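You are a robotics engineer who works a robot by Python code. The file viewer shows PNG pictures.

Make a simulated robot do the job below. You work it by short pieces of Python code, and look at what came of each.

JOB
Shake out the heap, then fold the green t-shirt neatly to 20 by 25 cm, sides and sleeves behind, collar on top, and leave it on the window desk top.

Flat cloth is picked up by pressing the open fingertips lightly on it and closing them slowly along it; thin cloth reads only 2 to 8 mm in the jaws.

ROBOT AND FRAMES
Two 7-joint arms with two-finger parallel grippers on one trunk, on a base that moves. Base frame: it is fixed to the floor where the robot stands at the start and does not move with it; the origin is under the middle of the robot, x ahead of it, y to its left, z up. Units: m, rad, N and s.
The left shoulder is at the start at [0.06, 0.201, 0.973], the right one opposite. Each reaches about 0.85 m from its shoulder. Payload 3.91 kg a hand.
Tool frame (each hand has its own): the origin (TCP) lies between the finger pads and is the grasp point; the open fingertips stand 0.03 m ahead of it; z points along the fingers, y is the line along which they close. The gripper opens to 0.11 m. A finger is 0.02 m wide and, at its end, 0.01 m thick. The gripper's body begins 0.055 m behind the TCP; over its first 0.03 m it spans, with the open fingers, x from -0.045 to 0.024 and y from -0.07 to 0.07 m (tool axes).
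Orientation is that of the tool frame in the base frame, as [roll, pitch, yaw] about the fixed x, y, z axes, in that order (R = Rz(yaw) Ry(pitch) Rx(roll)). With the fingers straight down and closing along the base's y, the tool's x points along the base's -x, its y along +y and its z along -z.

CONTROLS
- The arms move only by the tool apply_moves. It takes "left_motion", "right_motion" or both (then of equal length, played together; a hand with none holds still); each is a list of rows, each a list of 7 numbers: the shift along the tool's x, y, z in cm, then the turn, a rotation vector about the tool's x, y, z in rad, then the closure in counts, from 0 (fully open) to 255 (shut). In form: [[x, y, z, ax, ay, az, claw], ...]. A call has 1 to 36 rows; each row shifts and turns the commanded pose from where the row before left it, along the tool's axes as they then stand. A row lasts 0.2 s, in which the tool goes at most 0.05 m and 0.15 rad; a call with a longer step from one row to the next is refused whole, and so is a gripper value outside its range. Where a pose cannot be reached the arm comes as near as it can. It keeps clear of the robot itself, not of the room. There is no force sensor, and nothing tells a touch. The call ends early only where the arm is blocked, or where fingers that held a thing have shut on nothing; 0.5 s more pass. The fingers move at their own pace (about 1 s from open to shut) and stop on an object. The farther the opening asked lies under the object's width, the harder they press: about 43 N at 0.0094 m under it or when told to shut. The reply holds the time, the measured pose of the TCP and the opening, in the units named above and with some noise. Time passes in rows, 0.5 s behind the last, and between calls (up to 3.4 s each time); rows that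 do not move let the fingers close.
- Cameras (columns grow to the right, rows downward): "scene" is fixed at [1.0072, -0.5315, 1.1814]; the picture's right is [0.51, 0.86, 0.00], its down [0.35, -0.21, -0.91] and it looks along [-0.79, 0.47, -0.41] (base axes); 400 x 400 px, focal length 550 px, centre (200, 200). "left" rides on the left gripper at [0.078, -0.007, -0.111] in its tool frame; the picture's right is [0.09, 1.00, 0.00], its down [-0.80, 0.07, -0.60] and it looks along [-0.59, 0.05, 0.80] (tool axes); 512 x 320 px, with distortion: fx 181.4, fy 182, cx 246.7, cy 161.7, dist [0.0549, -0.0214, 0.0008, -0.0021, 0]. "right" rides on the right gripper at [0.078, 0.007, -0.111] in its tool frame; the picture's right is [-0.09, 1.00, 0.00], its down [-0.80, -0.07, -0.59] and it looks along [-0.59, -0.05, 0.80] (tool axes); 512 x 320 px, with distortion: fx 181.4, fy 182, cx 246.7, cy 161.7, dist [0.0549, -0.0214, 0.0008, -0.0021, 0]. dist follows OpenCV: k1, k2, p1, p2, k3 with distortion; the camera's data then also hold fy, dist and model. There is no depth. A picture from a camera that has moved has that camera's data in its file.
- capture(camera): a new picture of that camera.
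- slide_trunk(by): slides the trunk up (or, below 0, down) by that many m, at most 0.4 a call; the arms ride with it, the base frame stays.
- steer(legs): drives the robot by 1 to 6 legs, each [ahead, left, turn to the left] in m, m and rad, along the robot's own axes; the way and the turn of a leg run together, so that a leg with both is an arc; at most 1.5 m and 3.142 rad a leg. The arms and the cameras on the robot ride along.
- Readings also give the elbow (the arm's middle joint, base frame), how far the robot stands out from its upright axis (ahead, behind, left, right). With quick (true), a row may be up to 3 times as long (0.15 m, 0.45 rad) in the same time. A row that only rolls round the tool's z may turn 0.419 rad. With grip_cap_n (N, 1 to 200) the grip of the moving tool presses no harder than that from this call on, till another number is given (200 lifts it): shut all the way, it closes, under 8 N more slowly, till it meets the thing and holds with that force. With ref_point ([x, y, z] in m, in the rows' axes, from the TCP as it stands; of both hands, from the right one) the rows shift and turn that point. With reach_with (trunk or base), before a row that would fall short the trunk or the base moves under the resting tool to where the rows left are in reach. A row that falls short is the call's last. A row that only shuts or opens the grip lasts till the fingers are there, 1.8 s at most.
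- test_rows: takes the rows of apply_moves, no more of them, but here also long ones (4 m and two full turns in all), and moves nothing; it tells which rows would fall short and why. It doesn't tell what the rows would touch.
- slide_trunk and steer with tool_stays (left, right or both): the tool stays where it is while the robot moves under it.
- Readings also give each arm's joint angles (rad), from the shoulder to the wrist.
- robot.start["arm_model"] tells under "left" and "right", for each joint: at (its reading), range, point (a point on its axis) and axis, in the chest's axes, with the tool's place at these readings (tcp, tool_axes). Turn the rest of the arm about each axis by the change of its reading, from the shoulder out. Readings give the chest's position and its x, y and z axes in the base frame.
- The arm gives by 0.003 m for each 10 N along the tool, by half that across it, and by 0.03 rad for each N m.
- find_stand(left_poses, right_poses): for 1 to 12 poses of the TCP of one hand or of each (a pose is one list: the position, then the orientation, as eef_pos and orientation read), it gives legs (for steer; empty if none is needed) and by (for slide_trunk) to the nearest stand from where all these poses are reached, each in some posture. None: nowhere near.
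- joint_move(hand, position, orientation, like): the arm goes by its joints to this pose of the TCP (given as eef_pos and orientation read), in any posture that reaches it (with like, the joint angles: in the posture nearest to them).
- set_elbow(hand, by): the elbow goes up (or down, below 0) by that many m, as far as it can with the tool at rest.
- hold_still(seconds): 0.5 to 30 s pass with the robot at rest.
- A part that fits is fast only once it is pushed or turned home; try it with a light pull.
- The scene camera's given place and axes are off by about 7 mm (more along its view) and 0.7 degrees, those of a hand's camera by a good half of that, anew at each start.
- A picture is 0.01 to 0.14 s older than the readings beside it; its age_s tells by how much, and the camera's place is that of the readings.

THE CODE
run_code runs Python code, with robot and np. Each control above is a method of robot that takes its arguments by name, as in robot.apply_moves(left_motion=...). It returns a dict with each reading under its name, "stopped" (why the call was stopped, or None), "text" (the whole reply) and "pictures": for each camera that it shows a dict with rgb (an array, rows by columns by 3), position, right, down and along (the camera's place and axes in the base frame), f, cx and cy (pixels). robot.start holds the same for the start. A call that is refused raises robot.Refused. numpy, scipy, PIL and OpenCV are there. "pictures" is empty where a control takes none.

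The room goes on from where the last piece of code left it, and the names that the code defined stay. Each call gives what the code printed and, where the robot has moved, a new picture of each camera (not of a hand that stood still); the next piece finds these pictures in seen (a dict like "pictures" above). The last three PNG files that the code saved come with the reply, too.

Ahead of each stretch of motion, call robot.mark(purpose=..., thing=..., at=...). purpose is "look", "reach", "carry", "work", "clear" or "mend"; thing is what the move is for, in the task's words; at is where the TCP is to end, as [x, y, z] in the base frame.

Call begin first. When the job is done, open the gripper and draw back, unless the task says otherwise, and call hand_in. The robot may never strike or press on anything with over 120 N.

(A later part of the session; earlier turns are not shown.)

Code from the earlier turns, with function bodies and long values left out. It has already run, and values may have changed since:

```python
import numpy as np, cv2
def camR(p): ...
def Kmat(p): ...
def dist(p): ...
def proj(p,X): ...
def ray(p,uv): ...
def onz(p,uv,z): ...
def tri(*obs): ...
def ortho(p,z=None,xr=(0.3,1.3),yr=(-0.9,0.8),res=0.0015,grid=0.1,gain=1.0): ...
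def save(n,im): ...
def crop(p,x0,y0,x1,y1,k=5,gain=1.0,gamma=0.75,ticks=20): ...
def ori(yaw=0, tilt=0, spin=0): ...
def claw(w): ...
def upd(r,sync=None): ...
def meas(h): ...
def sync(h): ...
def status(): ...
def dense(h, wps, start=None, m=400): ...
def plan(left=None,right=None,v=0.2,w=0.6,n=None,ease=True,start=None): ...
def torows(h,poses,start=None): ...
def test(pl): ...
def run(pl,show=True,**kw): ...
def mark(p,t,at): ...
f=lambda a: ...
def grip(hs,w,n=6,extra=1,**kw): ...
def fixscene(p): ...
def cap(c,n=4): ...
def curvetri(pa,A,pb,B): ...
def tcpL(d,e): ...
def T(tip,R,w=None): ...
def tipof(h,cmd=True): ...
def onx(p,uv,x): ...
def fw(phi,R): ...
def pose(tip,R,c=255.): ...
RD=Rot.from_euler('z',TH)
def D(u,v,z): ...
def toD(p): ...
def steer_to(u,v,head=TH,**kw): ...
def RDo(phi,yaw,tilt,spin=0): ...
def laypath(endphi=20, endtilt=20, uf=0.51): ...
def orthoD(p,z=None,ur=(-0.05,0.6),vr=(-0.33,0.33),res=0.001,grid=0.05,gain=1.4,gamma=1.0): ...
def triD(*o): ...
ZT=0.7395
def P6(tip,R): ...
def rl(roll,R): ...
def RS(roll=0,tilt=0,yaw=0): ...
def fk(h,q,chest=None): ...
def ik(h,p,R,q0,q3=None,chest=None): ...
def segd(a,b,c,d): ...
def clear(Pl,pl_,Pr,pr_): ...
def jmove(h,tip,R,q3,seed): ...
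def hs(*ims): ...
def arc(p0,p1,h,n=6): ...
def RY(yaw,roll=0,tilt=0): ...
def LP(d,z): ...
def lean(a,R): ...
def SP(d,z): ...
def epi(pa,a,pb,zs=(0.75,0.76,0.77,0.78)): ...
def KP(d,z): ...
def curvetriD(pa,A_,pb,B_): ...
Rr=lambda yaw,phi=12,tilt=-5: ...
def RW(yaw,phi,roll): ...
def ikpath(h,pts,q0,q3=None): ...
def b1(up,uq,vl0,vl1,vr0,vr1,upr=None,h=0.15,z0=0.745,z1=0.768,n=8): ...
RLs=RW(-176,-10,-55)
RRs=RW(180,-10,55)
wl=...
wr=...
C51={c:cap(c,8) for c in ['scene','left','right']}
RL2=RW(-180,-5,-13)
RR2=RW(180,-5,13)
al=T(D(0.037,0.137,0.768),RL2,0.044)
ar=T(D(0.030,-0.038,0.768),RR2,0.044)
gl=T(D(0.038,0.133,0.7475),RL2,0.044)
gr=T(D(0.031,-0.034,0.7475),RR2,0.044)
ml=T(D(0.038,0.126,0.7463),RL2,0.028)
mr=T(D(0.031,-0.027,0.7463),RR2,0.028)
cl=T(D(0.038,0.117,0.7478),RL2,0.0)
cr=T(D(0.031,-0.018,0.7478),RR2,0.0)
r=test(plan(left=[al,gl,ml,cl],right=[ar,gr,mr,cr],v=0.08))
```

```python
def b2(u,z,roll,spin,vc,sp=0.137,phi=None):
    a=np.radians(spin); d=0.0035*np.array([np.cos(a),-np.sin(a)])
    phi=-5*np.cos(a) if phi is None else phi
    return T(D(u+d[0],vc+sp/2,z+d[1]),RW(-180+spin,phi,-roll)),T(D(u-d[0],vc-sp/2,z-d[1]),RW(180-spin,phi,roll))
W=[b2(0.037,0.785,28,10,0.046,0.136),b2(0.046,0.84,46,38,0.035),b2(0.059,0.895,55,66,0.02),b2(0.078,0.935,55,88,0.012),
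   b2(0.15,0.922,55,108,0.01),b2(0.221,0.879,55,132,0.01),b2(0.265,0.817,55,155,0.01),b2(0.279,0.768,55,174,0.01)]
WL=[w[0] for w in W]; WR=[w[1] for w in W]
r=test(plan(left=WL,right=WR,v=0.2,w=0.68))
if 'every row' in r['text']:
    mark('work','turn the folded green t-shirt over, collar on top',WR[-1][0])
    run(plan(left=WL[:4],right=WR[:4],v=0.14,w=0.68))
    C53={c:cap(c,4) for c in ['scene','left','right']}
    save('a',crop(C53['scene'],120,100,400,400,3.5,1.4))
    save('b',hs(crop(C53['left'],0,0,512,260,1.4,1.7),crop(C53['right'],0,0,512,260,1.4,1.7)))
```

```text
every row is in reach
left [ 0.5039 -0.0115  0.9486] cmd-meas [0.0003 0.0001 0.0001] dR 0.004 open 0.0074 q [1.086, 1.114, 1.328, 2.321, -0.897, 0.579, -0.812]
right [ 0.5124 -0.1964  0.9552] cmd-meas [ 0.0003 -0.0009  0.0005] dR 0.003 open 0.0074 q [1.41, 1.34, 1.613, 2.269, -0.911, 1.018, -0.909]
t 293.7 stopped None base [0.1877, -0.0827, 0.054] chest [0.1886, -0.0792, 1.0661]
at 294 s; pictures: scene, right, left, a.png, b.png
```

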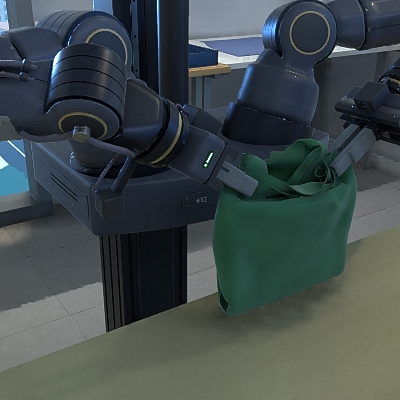

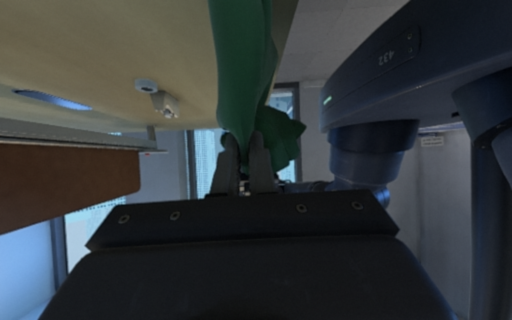

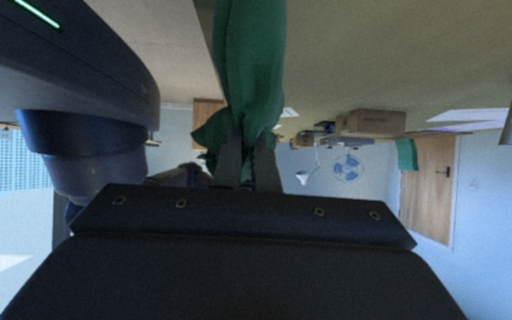

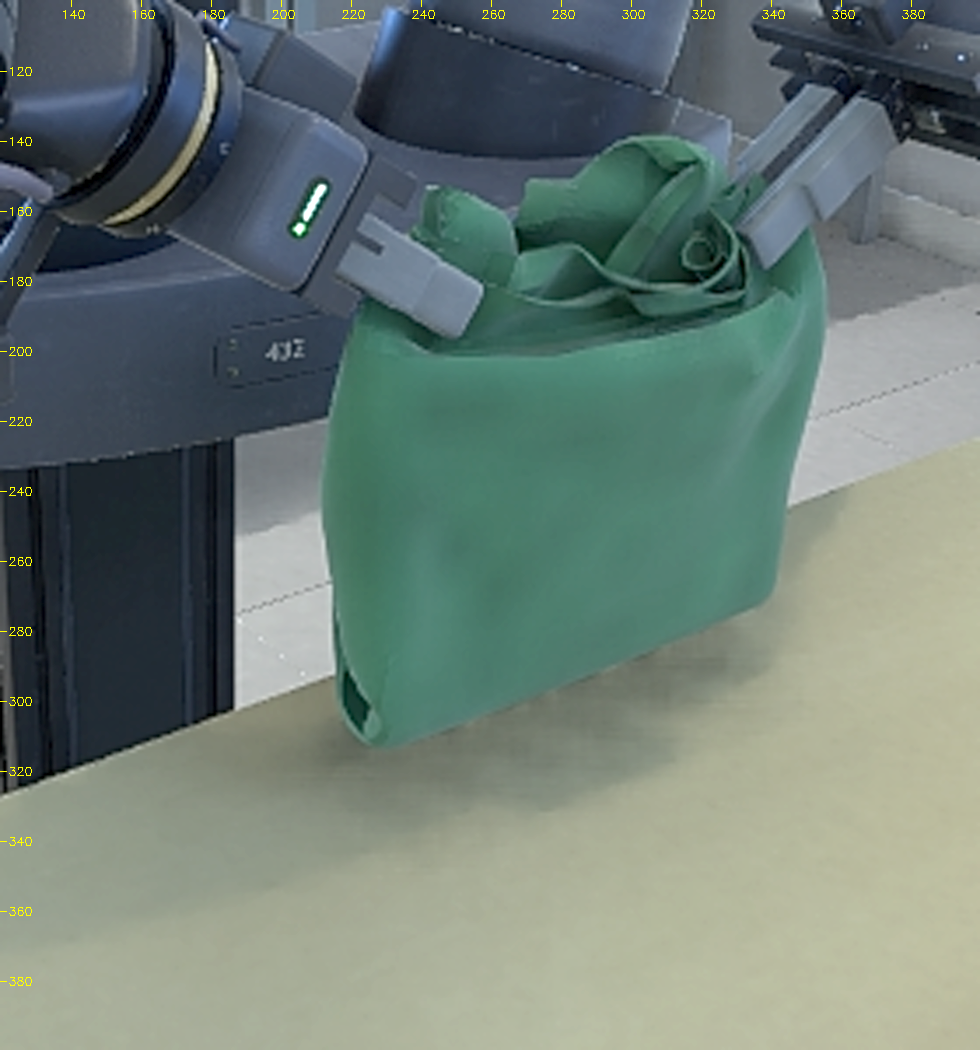

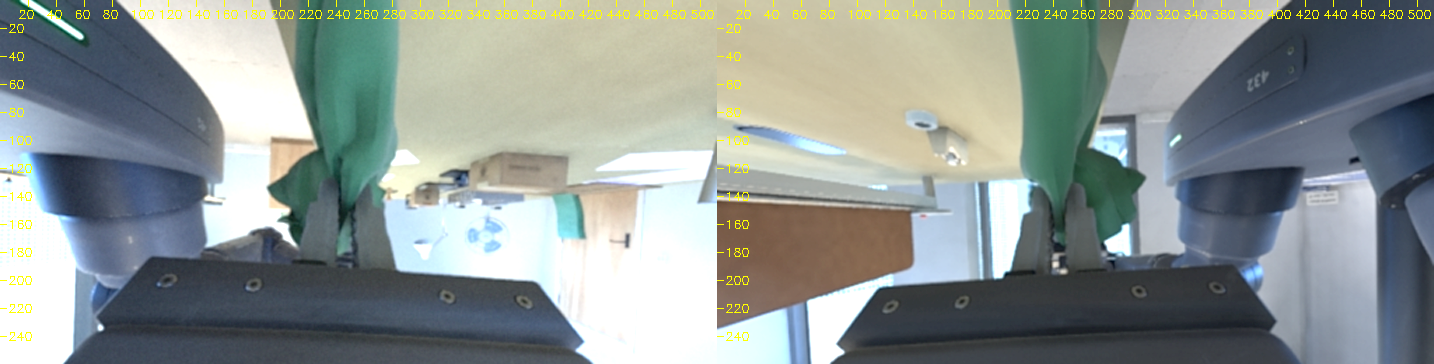

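```python
def onu(p,uv,u):
    d=RD.inv().apply(ray(p,uv)); o=toD(p['position']); return o+d*(u-o[0])/d[0]
for uv in[(228,313),(285,291),(338,271)]: print(onu(C53['scene'],uv,0.075).round(3))
for uv in[(212,240),(355,185),(215,295),(342,262)]: print('side',onu(C53['scene'],uv,0.07).round(3))
print('neck L',triD((C53['scene'],(270,151)),(C53['left'],(191,135))))
print('neck R',triD((C53['scene'],(237,167)),(C53['right'],(306,127))))
print(toD(tipof('left')),toD(tipof('right')))
save('a',crop(C53['scene'],215,120,365,220,8,1.7))
save('b',hs(crop(C53['left'],170,70,310,200,5,2.4),crop(C53['right'],190,70,330,200,5,2.4)))
```

```text
[ 0.075 -0.078  0.761]
[0.075 0.021 0.76 ]
[0.075 0.125 0.758]
side [ 0.07  -0.101  0.873]
side [0.07  0.146 0.89 ]
side [ 0.07  -0.095  0.792]
side [0.07  0.138 0.767]
neck L (array([0.0133, 0.036 , 0.9353]), [array([1.3, 6.8]), array([-3.7,  7.7])])
neck R (array([ 0.0147, -0.0226,  0.9302]), [array([0.6, 2.7]), array([1.5, 3.2])])
[0.0781 0.0805 0.9315] [ 0.0779 -0.0565  0.9385]
at 294 s; pictures: a.png, b.png
```

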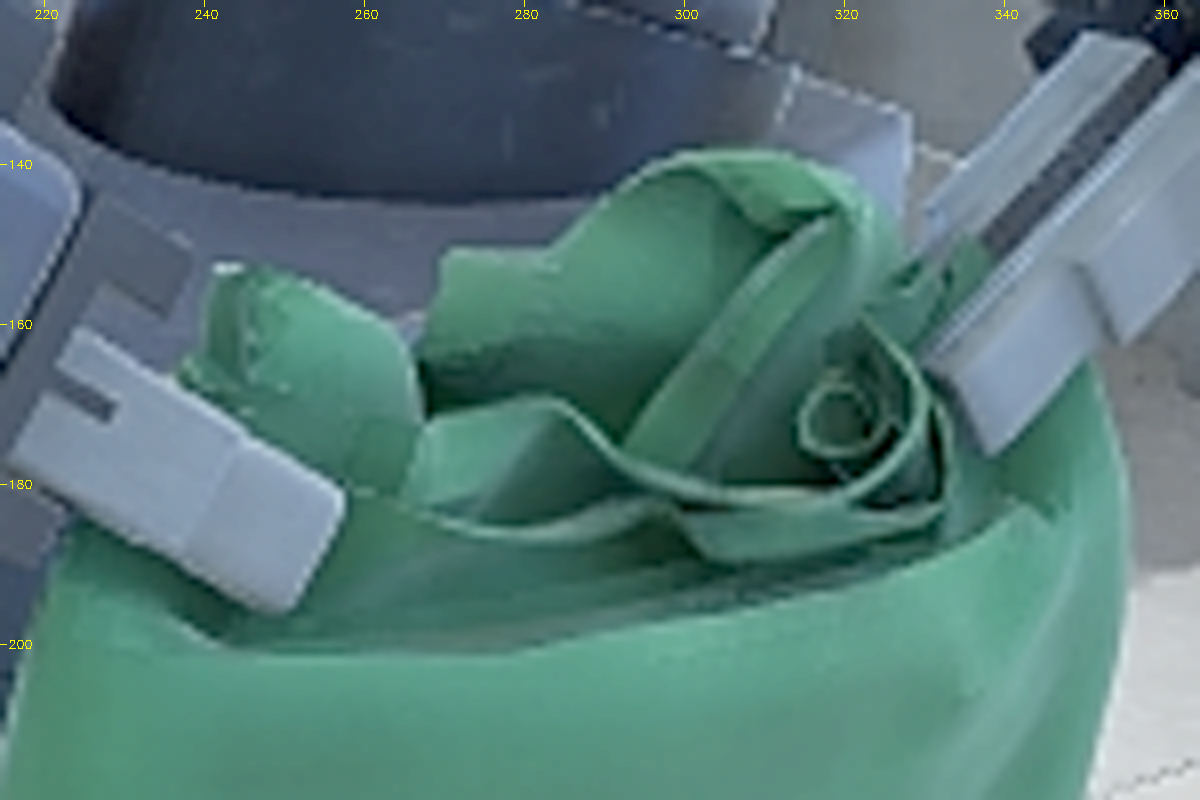

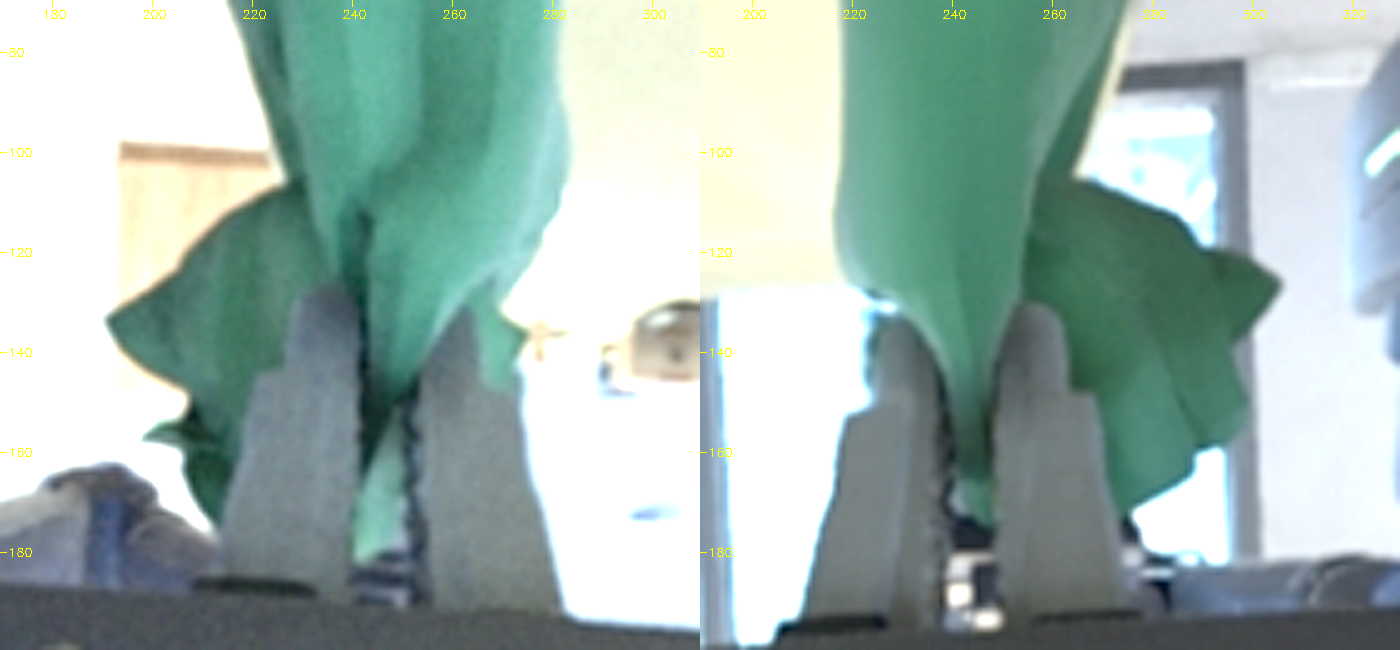

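```python
W=[b2(0.094,0.918,57,97,0.01,0.140),b2(0.163,0.907,60,118,0.01,0.144),b2(0.220,0.865,60,142,0.01,0.146),b2(0.257,0.808,58,166,0.01,0.146),b2(0.270,0.767,56,182,0.01,0.146)]
WL=[w[0] for w in W]; WR=[w[1] for w in W]
for h,w in(('left',WL),('right',WR)):
    print([round(min((p+R.apply([x,y,z]))[2] for x,y,z in [(x,y,z) for x in(-0.045,0.024) for y in(-0.07,0.07) for z in(-0.055,-0.085)]+[(0.105,y,z) for y in (-0.03,0.03) for z in(-0.1,-0.14)]),3) for p,R,_ in w])
pl=plan(left=WL,right=WR,v=0.16,w=0.68)
r=test(pl)
if 'every row' in r['text']:
    run(pl)
    C54={c:cap(c,4) for c in ['scene','left','right']}
    save('a',crop(C54['scene'],150,220,400,400,4.5,1.4))
    save('b',hs(crop(C54['left'],0,0,512,260,1.4,1.7),crop(C54['right'],0,0,512,260,1.4,1.7)))
```

```text
[np.float64(0.895), np.float64(0.876), np.float64(0.846), np.float64(0.789), np.float64(0.756)]
[np.float64(0.902), np.float64(0.882), np.float64(0.85), np.float64(0.791), np.float64(0.756)]
every row is in reach
left [ 0.6895 -0.0002  0.7839] cmd-meas [ 0.      0.0003 -0.0001] dR 0.005 open 0.007 q [0.74, 1.41, 0.822, 1.571, -0.429, 0.524, -0.007]
right [ 0.7054 -0.1942  0.783 ] cmd-meas [ 0.0003 -0.0007  0.0006] dR 0.003 open 0.0074 q [0.981, 1.484, 1.04, 1.492, -0.688, 0.806, 0.056]
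t 298.4 stopped None base [0.1877, -0.0827, 0.054] chest [0.1895, -0.0792, 1.072]
at 298 s; pictures: scene, right, left, a.png, b.png
```

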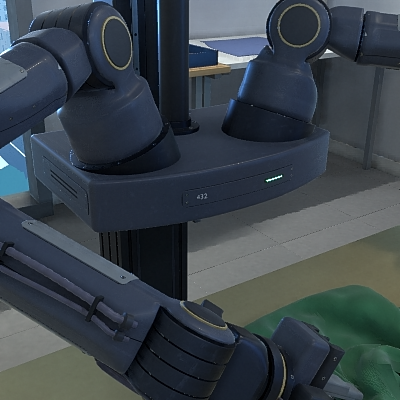

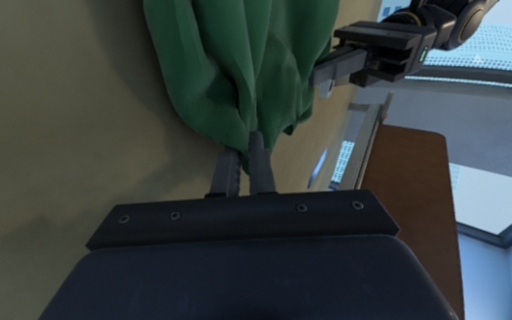

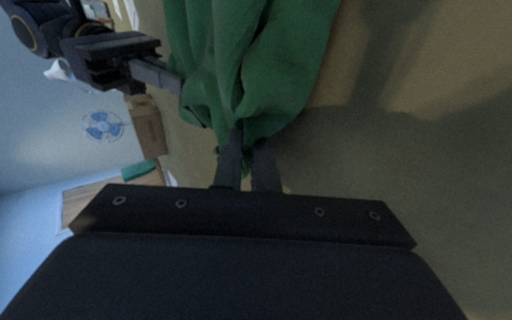

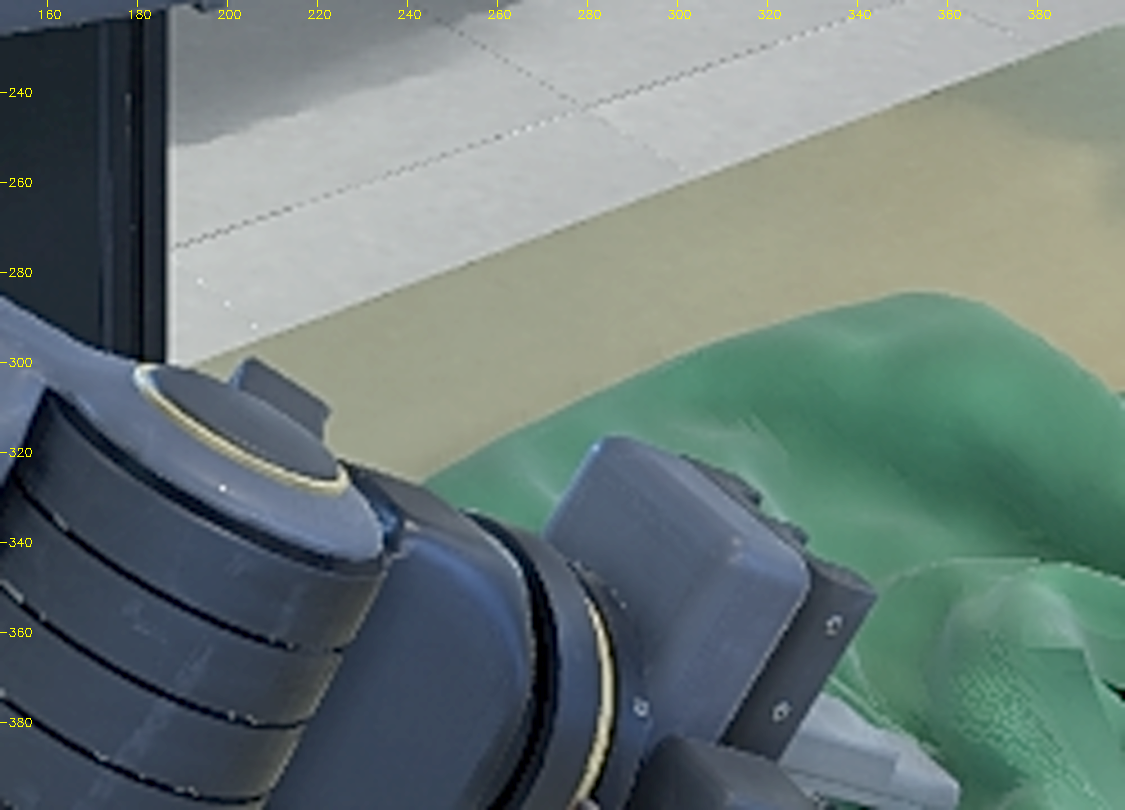

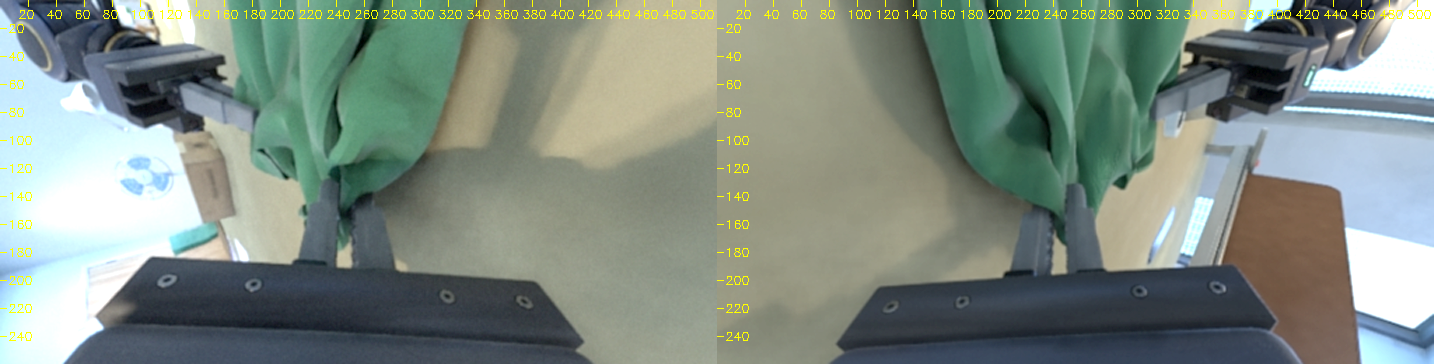

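```python
status()
C54={c:cap(c,8) for c in ['scene','left','right']}
save('a',hs(crop(C54['left'],150,0,350,190,4,1.9),crop(C54['right'],130,0,330,190,4,1.9)))
save('b',hs(orthoD(C54['left'],z=ZT+0.006,ur=(0.1,0.4),vr=(-0.16,0.2),res=0.0006,grid=0.02,gain=1.8),orthoD(C54['right'],z=ZT+0.006,ur=(0.1,0.4),vr=(-0.16,0.2),res=0.0006,grid=0.02,gain=1.8)))
save('c',crop(C54['scene'],230,270,400,400,6,1.5))
for c in ('left','right'): print(c,toD(C54[c]['position']))
```

```text
left [ 0.6895 -0.0002  0.7839] cmd-meas [ 0.      0.0003 -0.0001] dR 0.005 open 0.007 q [0.74, 1.41, 0.822, 1.571, -0.429, 0.524, -0.007]
right [ 0.7054 -0.1942  0.783 ] cmd-meas [ 0.0003 -0.0007  0.0006] dR 0.003 open 0.0074 q [0.981, 1.484, 1.04, 1.492, -0.688, 0.806, 0.056]
t 298.4 stopped None base [0.1877, -0.0827, 0.054] chest [0.1895, -0.0792, 1.072]
left [0.1757 0.1881 0.8493]
right [ 0.1838 -0.1681  0.85  ]
at 298 s; pictures: a.png, b.png, c.png
```

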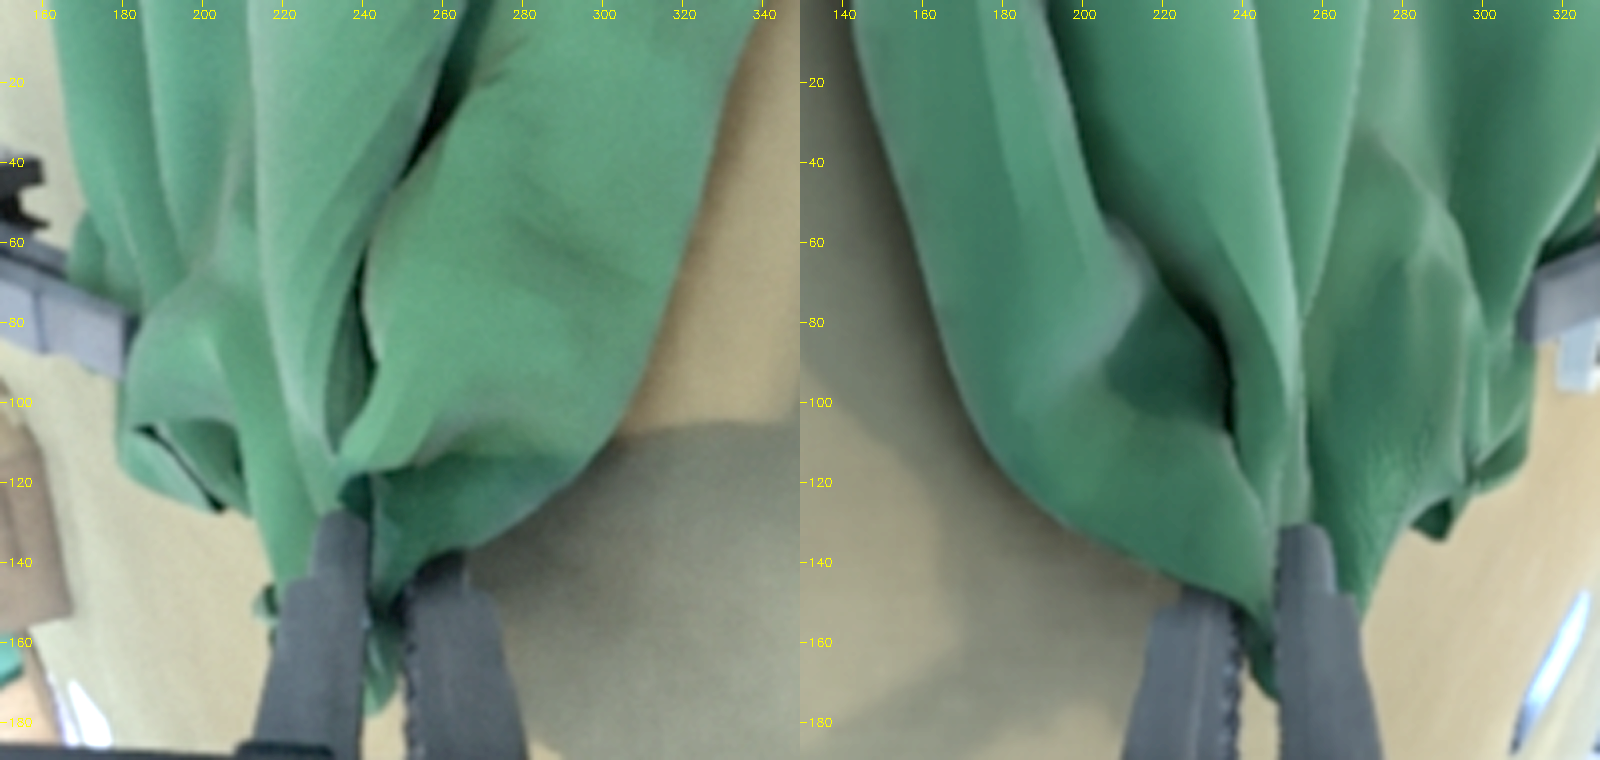

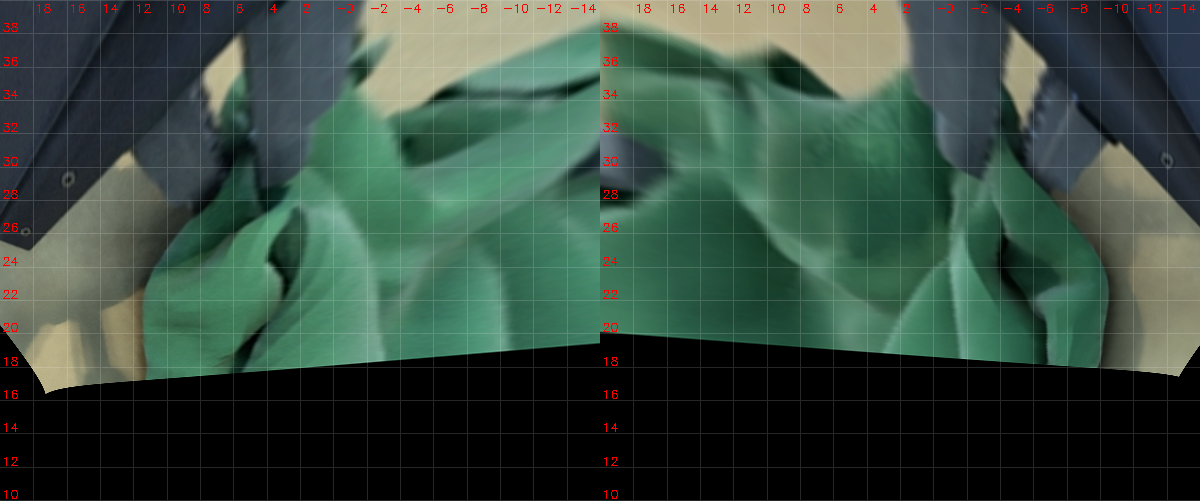

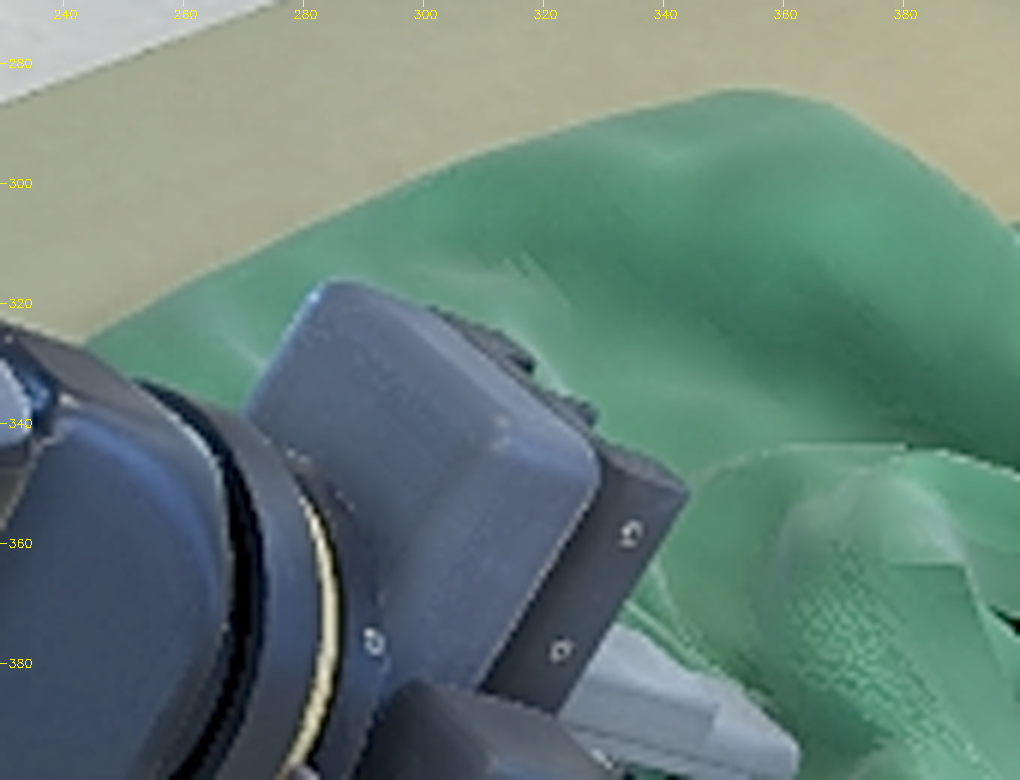

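```python
w=b2(0.273,0.762,56,182,0.01,0.162)
pl=plan(left=[w[0]],right=[w[1]],n=4,ease=False)
r=test(pl)
if 'every row' in r['text']:
    mark('carry','folded green t-shirt onto the window desk top',w[1][0])
    run(pl)
    C55={c:cap(c,6) for c in ['scene','left','right']}
    save('a',hs(crop(C55['left'],150,0,350,190,4,1.9),crop(C55['right'],130,0,330,190,4,1.9)))
    save('c',crop(C55['scene'],230,270,400,400,6,1.5))
```

```text
every row is in reach
left [0.6925 0.0071 0.7791] cmd-meas [-0.0004  0.0011 -0.0003] dR 0.005 open 0.007 q [0.754, 1.422, 0.827, 1.546, -0.429, 0.548, -0.028]
right [ 0.7082 -0.2013  0.7779] cmd-meas [ 0.0009 -0.0015  0.0007] dR 0.003 open 0.0074 q [0.986, 1.494, 1.042, 1.464, -0.681, 0.829, 0.03]
t 299.7 stopped None base [0.1877, -0.0827, 0.054] chest [0.1896, -0.0792, 1.072]
at 300 s; pictures: scene, right, left, a.png, c.png
```

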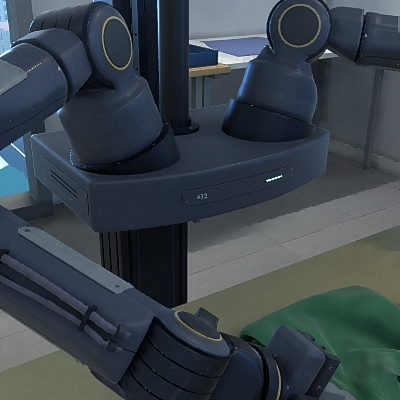

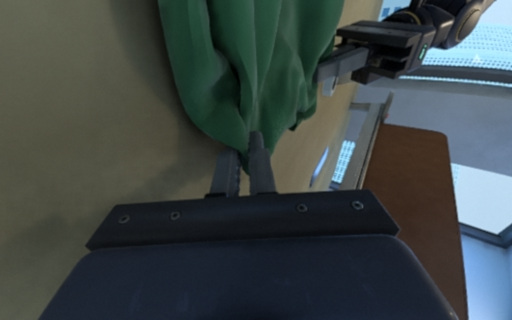

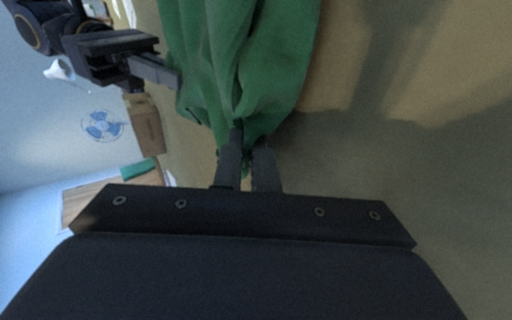

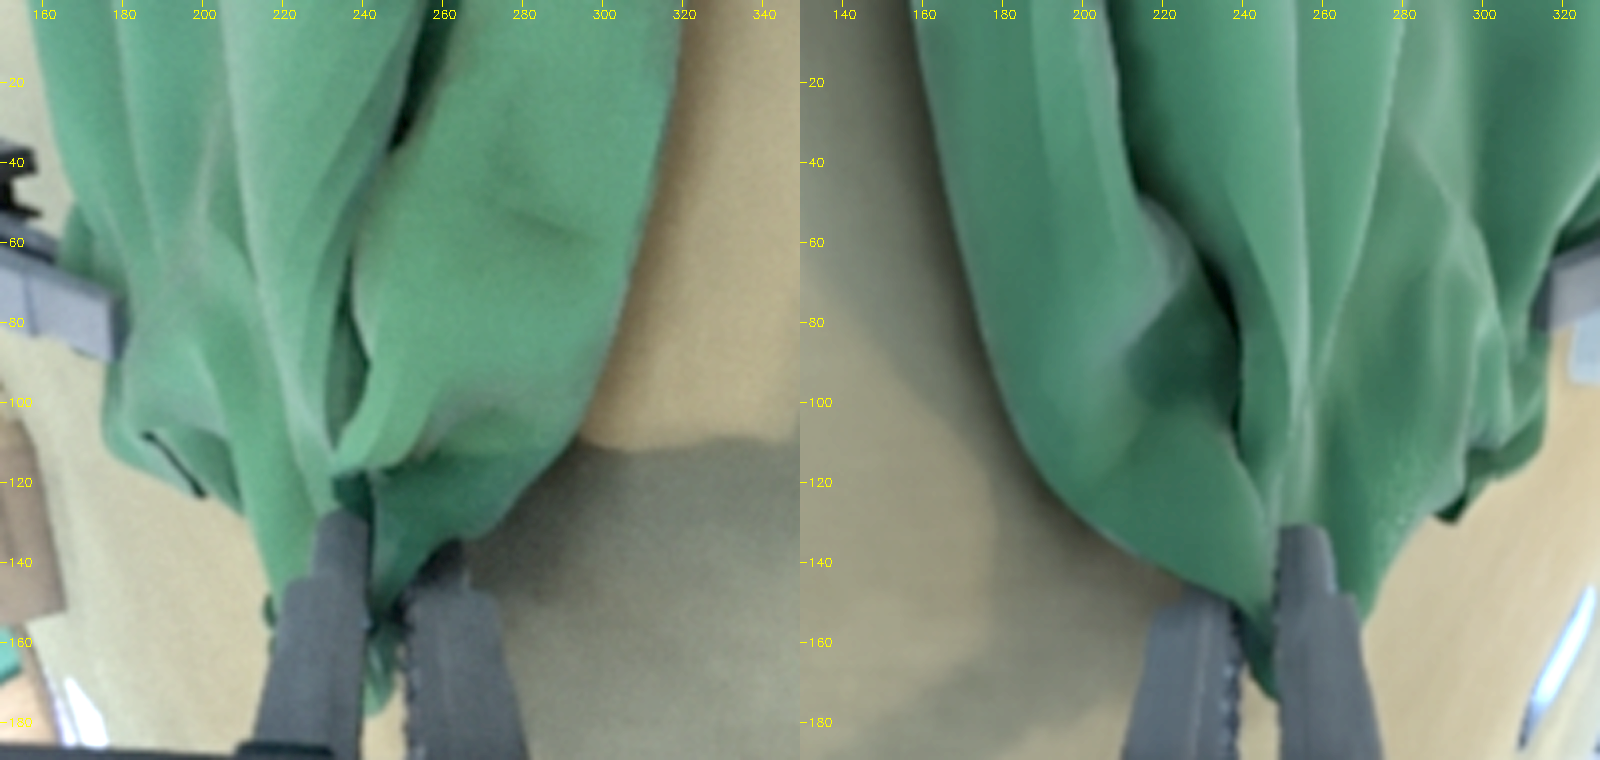

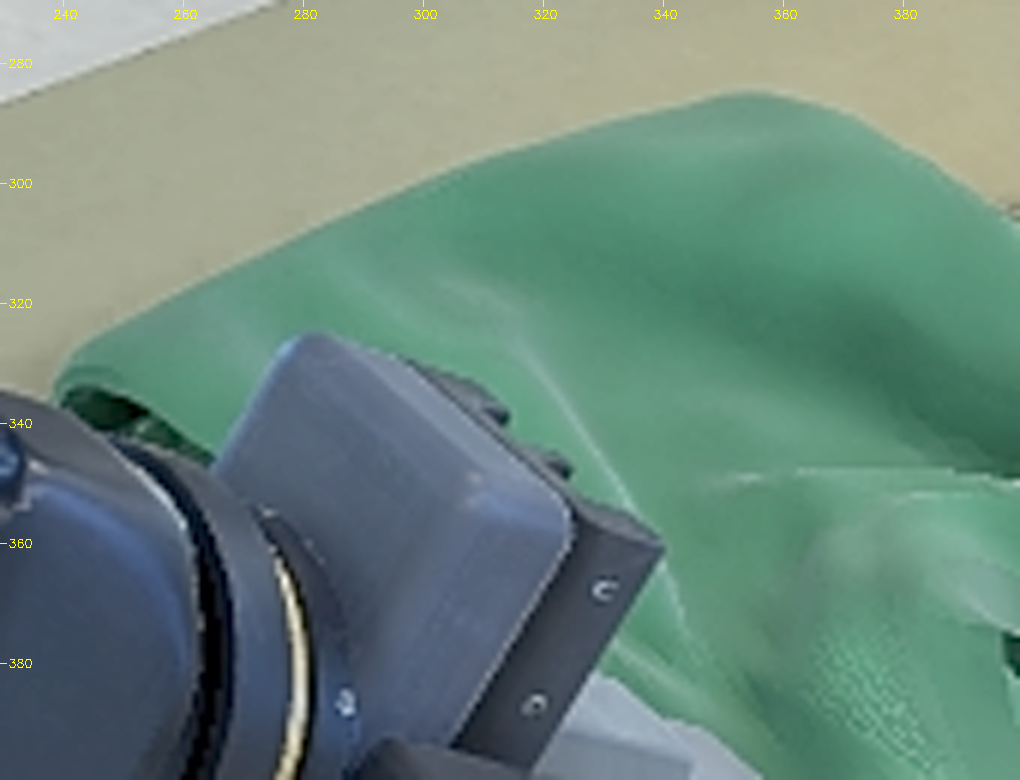

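```python
def sym(u,z,roll,sp,w,phi=5,yaw=0):
    return T(D(u-0.003,0.01+sp/2,z),RW(yaw,phi,-roll),w),T(D(u+0.003,0.01-sp/2,z),RW(-yaw,phi,roll),w)
a=b2(0.273,0.7625,56,182,0.01,0.166); a=[(x[0],x[1],0.022) for x in a]
W=[sym(0.273,0.765,56,0.232,0.024),sym(0.262,0.81,42,0.262,0.022),sym(0.19,0.92,15,0.26,0.02,phi=0)]
WL=[w[0] for w in W]; WR=[w[1] for w in W]
r=test(plan(left=[a[0]]+WL,right=[a[1]]+WR,v=0.15))
if 'every row' in r['text']:
    mark('clear','folded green t-shirt',WR[-1][0])
    p1=plan(left=[a[0]],right=[a[1]],n=4,ease=False)
    p2=plan(left=WL[:1],right=WR[:1],n=4,ease=False,start={h:p1[h][-1] for h in p1})
    p3=plan(left=WL[1:],right=WR[1:],v=0.18,start={h:p2[h][-1] for h in p1})
    run({h:p1[h]+p2[h]+p3[h] for h in p1})
    C56={c:cap(c,8) for c in ['scene','left','right']}
    save('a',hs(crop(C56['left'],60,0,330,210,3,1.8),crop(C56['right'],160,0,430,210,3,1.8)))
    save('b',hs(orthoD(C56['left'],z=ZT+0.012,ur=(0.02,0.4),vr=(-0.16,0.18),res=0.0005,grid=0.02,gain=1.7),orthoD(C56['right'],z=ZT+0.012,ur=(0.02,0.4),vr=(-0.16,0.18),res=0.0005,grid=0.02,gain=1.7)))
    save('c',crop(C56['scene'],220,260,400,400,6,1.5))
```

```text
every row is in reach
left [0.6103 0.0364 0.949 ] cmd-meas [ 0.0005  0.     -0.    ] dR 0.006 open 0.0191 q [0.223, 0.602, 0.555, 1.904, -0.55, 0.806, 0.651]
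right [ 0.6286 -0.2385  0.9488] cmd-meas [ 0.0012 -0.      0.0002] dR 0.003 open 0.0195 q [0.74, 0.675, 0.979, 1.899, -0.784, 0.995, 0.627]
t 304.5 stopped None base [0.1876, -0.0827, 0.054] chest [0.1891, -0.0794, 1.0722]
at 305 s; pictures: scene, right, left, a.png, b.png, c.png
```

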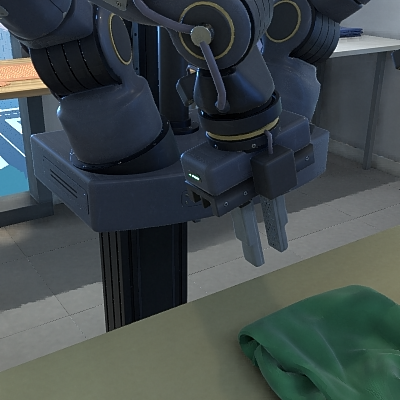

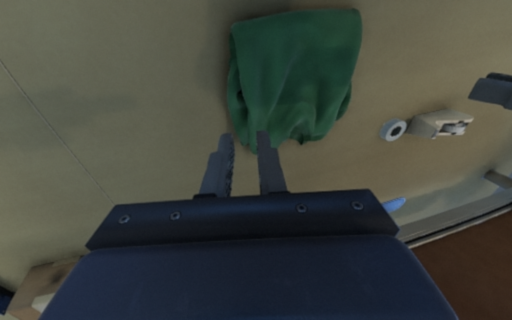

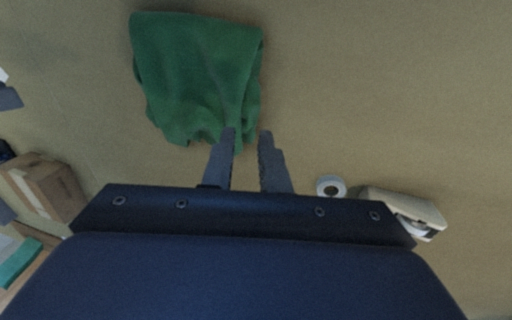

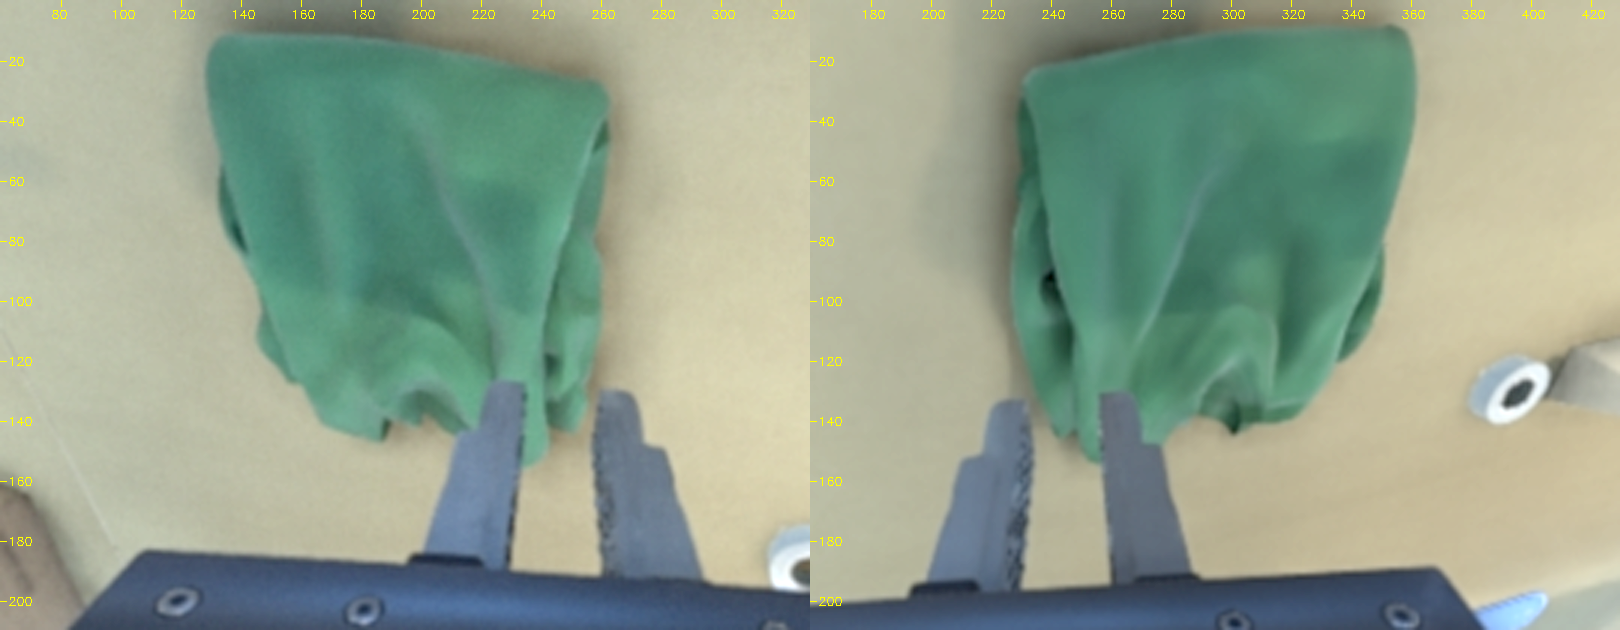

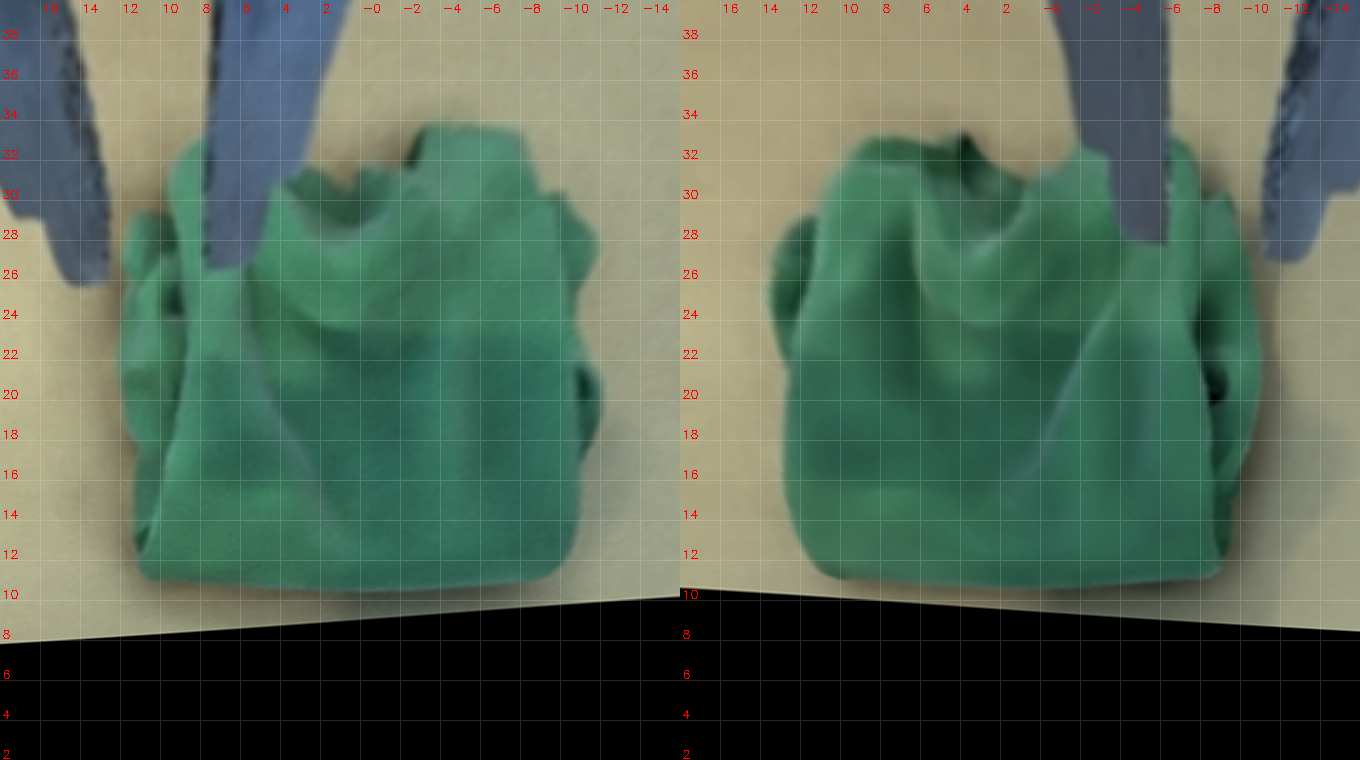

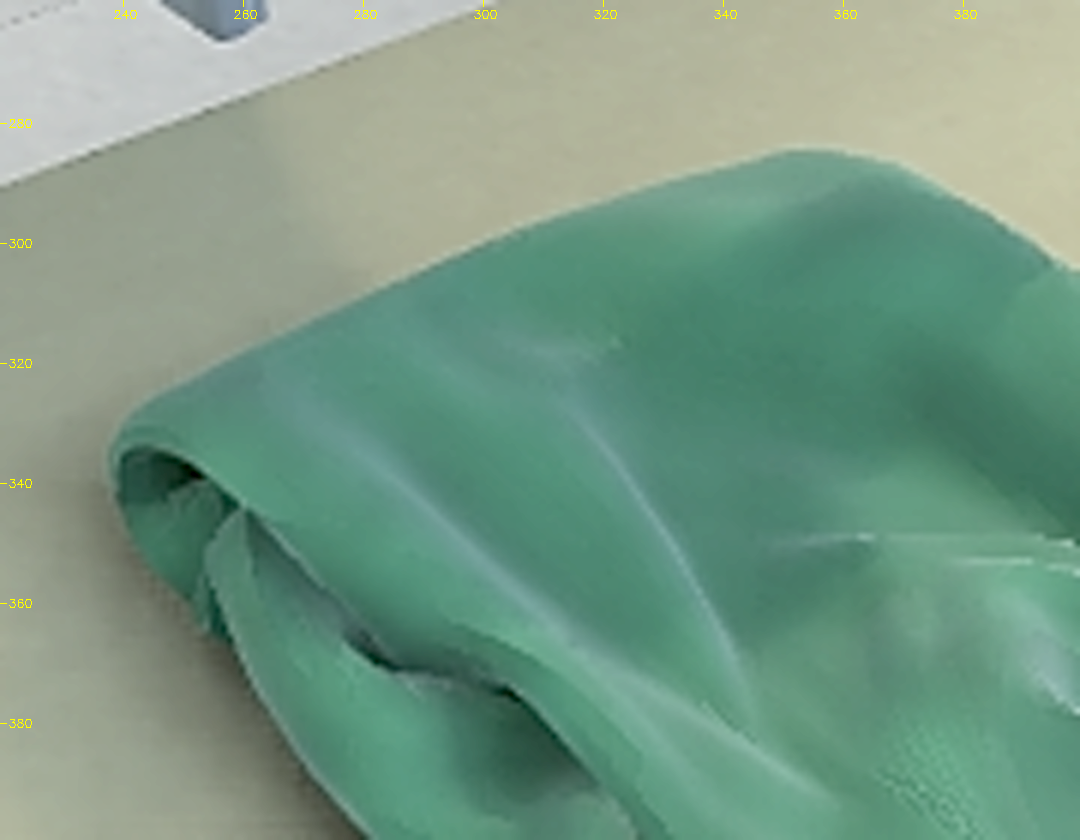

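```python
save('a',crop(C56['left'],120,0,275,165,6,2.0))
save('b',crop(C56['right'],215,0,370,165,6,2.0))
# plane sweep stereo between the two hand cameras
def sweep(pa,pb,ur,vr,zs,res=0.002,win=9):
    cs=[]
    def feat(p,z):
        im=orthoD(p,z=z,ur=ur,vr=vr,res=res,grid=0,gain=1.0).astype(np.float32)
        g=np.log(im[...,1]+5); return g-cv2.GaussianBlur(g,(0,0),6)
    for z in zs:
        a,b=feat(pa,z),feat(pb,z); f=lambda x:cv2.GaussianBlur(x,(0,0),win/2)
        cs.append(f(a*b)/np.sqrt(f(a*a)*f(b*b)+1e-9))
    cs=np.array(cs); return np.array(zs)[cs.argmax(0)],cs.max(0)
zs=np.arange(0.736,0.805,0.002)
Z,Cc=sweep(C56['left'],C56['right'],(0.08,0.36),(-0.13,0.15),zs)
us=np.arange(0.36,0.08,-0.002); vs=np.arange(0.15,-0.13,-0.002)
print('     '+' '.join(f'{v*100:4.0f}' for v in vs[5::10]))
for i in range(5,len(us),10): print(f'{us[i]*100:4.0f} '+' '.join((f'{(Z[i,j]-ZT)*100:4.1f}' if Cc[i,j]>0.7 else '   .') for j in range(5,len(vs),10)))
```

```text
14   12   10    8    6    4    2   -0   -2   -4   -6   -8  -10  -12
  35    .    .    .    .    .    .    .    .    .    .    .    .    .    .
  33    .    .    .    .    .    .    .    .    .    .    .    .    .    .
  31    .    .    .    .    .    .    .  6.5    .    .    .    .    .    .
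  29    .    .    .    .    .    .    .    .    .  3.4    .    .    .    .
  27    .    .  3.0    .    .  2.6  2.8    .  3.6    .    .    .    .    .
  25    .    .    .    .    .    .  3.4    .  3.0  2.6    .    .    .  0.4
  23    .    .  4.0  4.0    .    .    .  2.6  2.6  2.8    .    .    .    .
  21  0.6    .    .    .    .  2.0  1.6  2.2  2.8  3.0    .    .  3.4  0.8
  19  0.8    .    .    .    .    .    .    .    .  3.2    .  3.4  3.4  1.2
  17  1.0    .    .  5.2  3.8    .    .    .  3.4  3.2  3.4    .    .  1.4
  15  1.4    .    .    .  4.2  3.4  3.0    .  3.0  3.2    .    .    .  1.2
  13    .    .    .    .    .    .  3.0  2.8  3.2  3.0    .    .    .  1.2
  11    .    .    .    .    .    .    .    .  4.0  1.8    .    .    .    .
   9    .    .    .    .    .    .    .    .  0.0 -0.2    .    .    .    .
at 305 s; pictures: a.png, b.png
```

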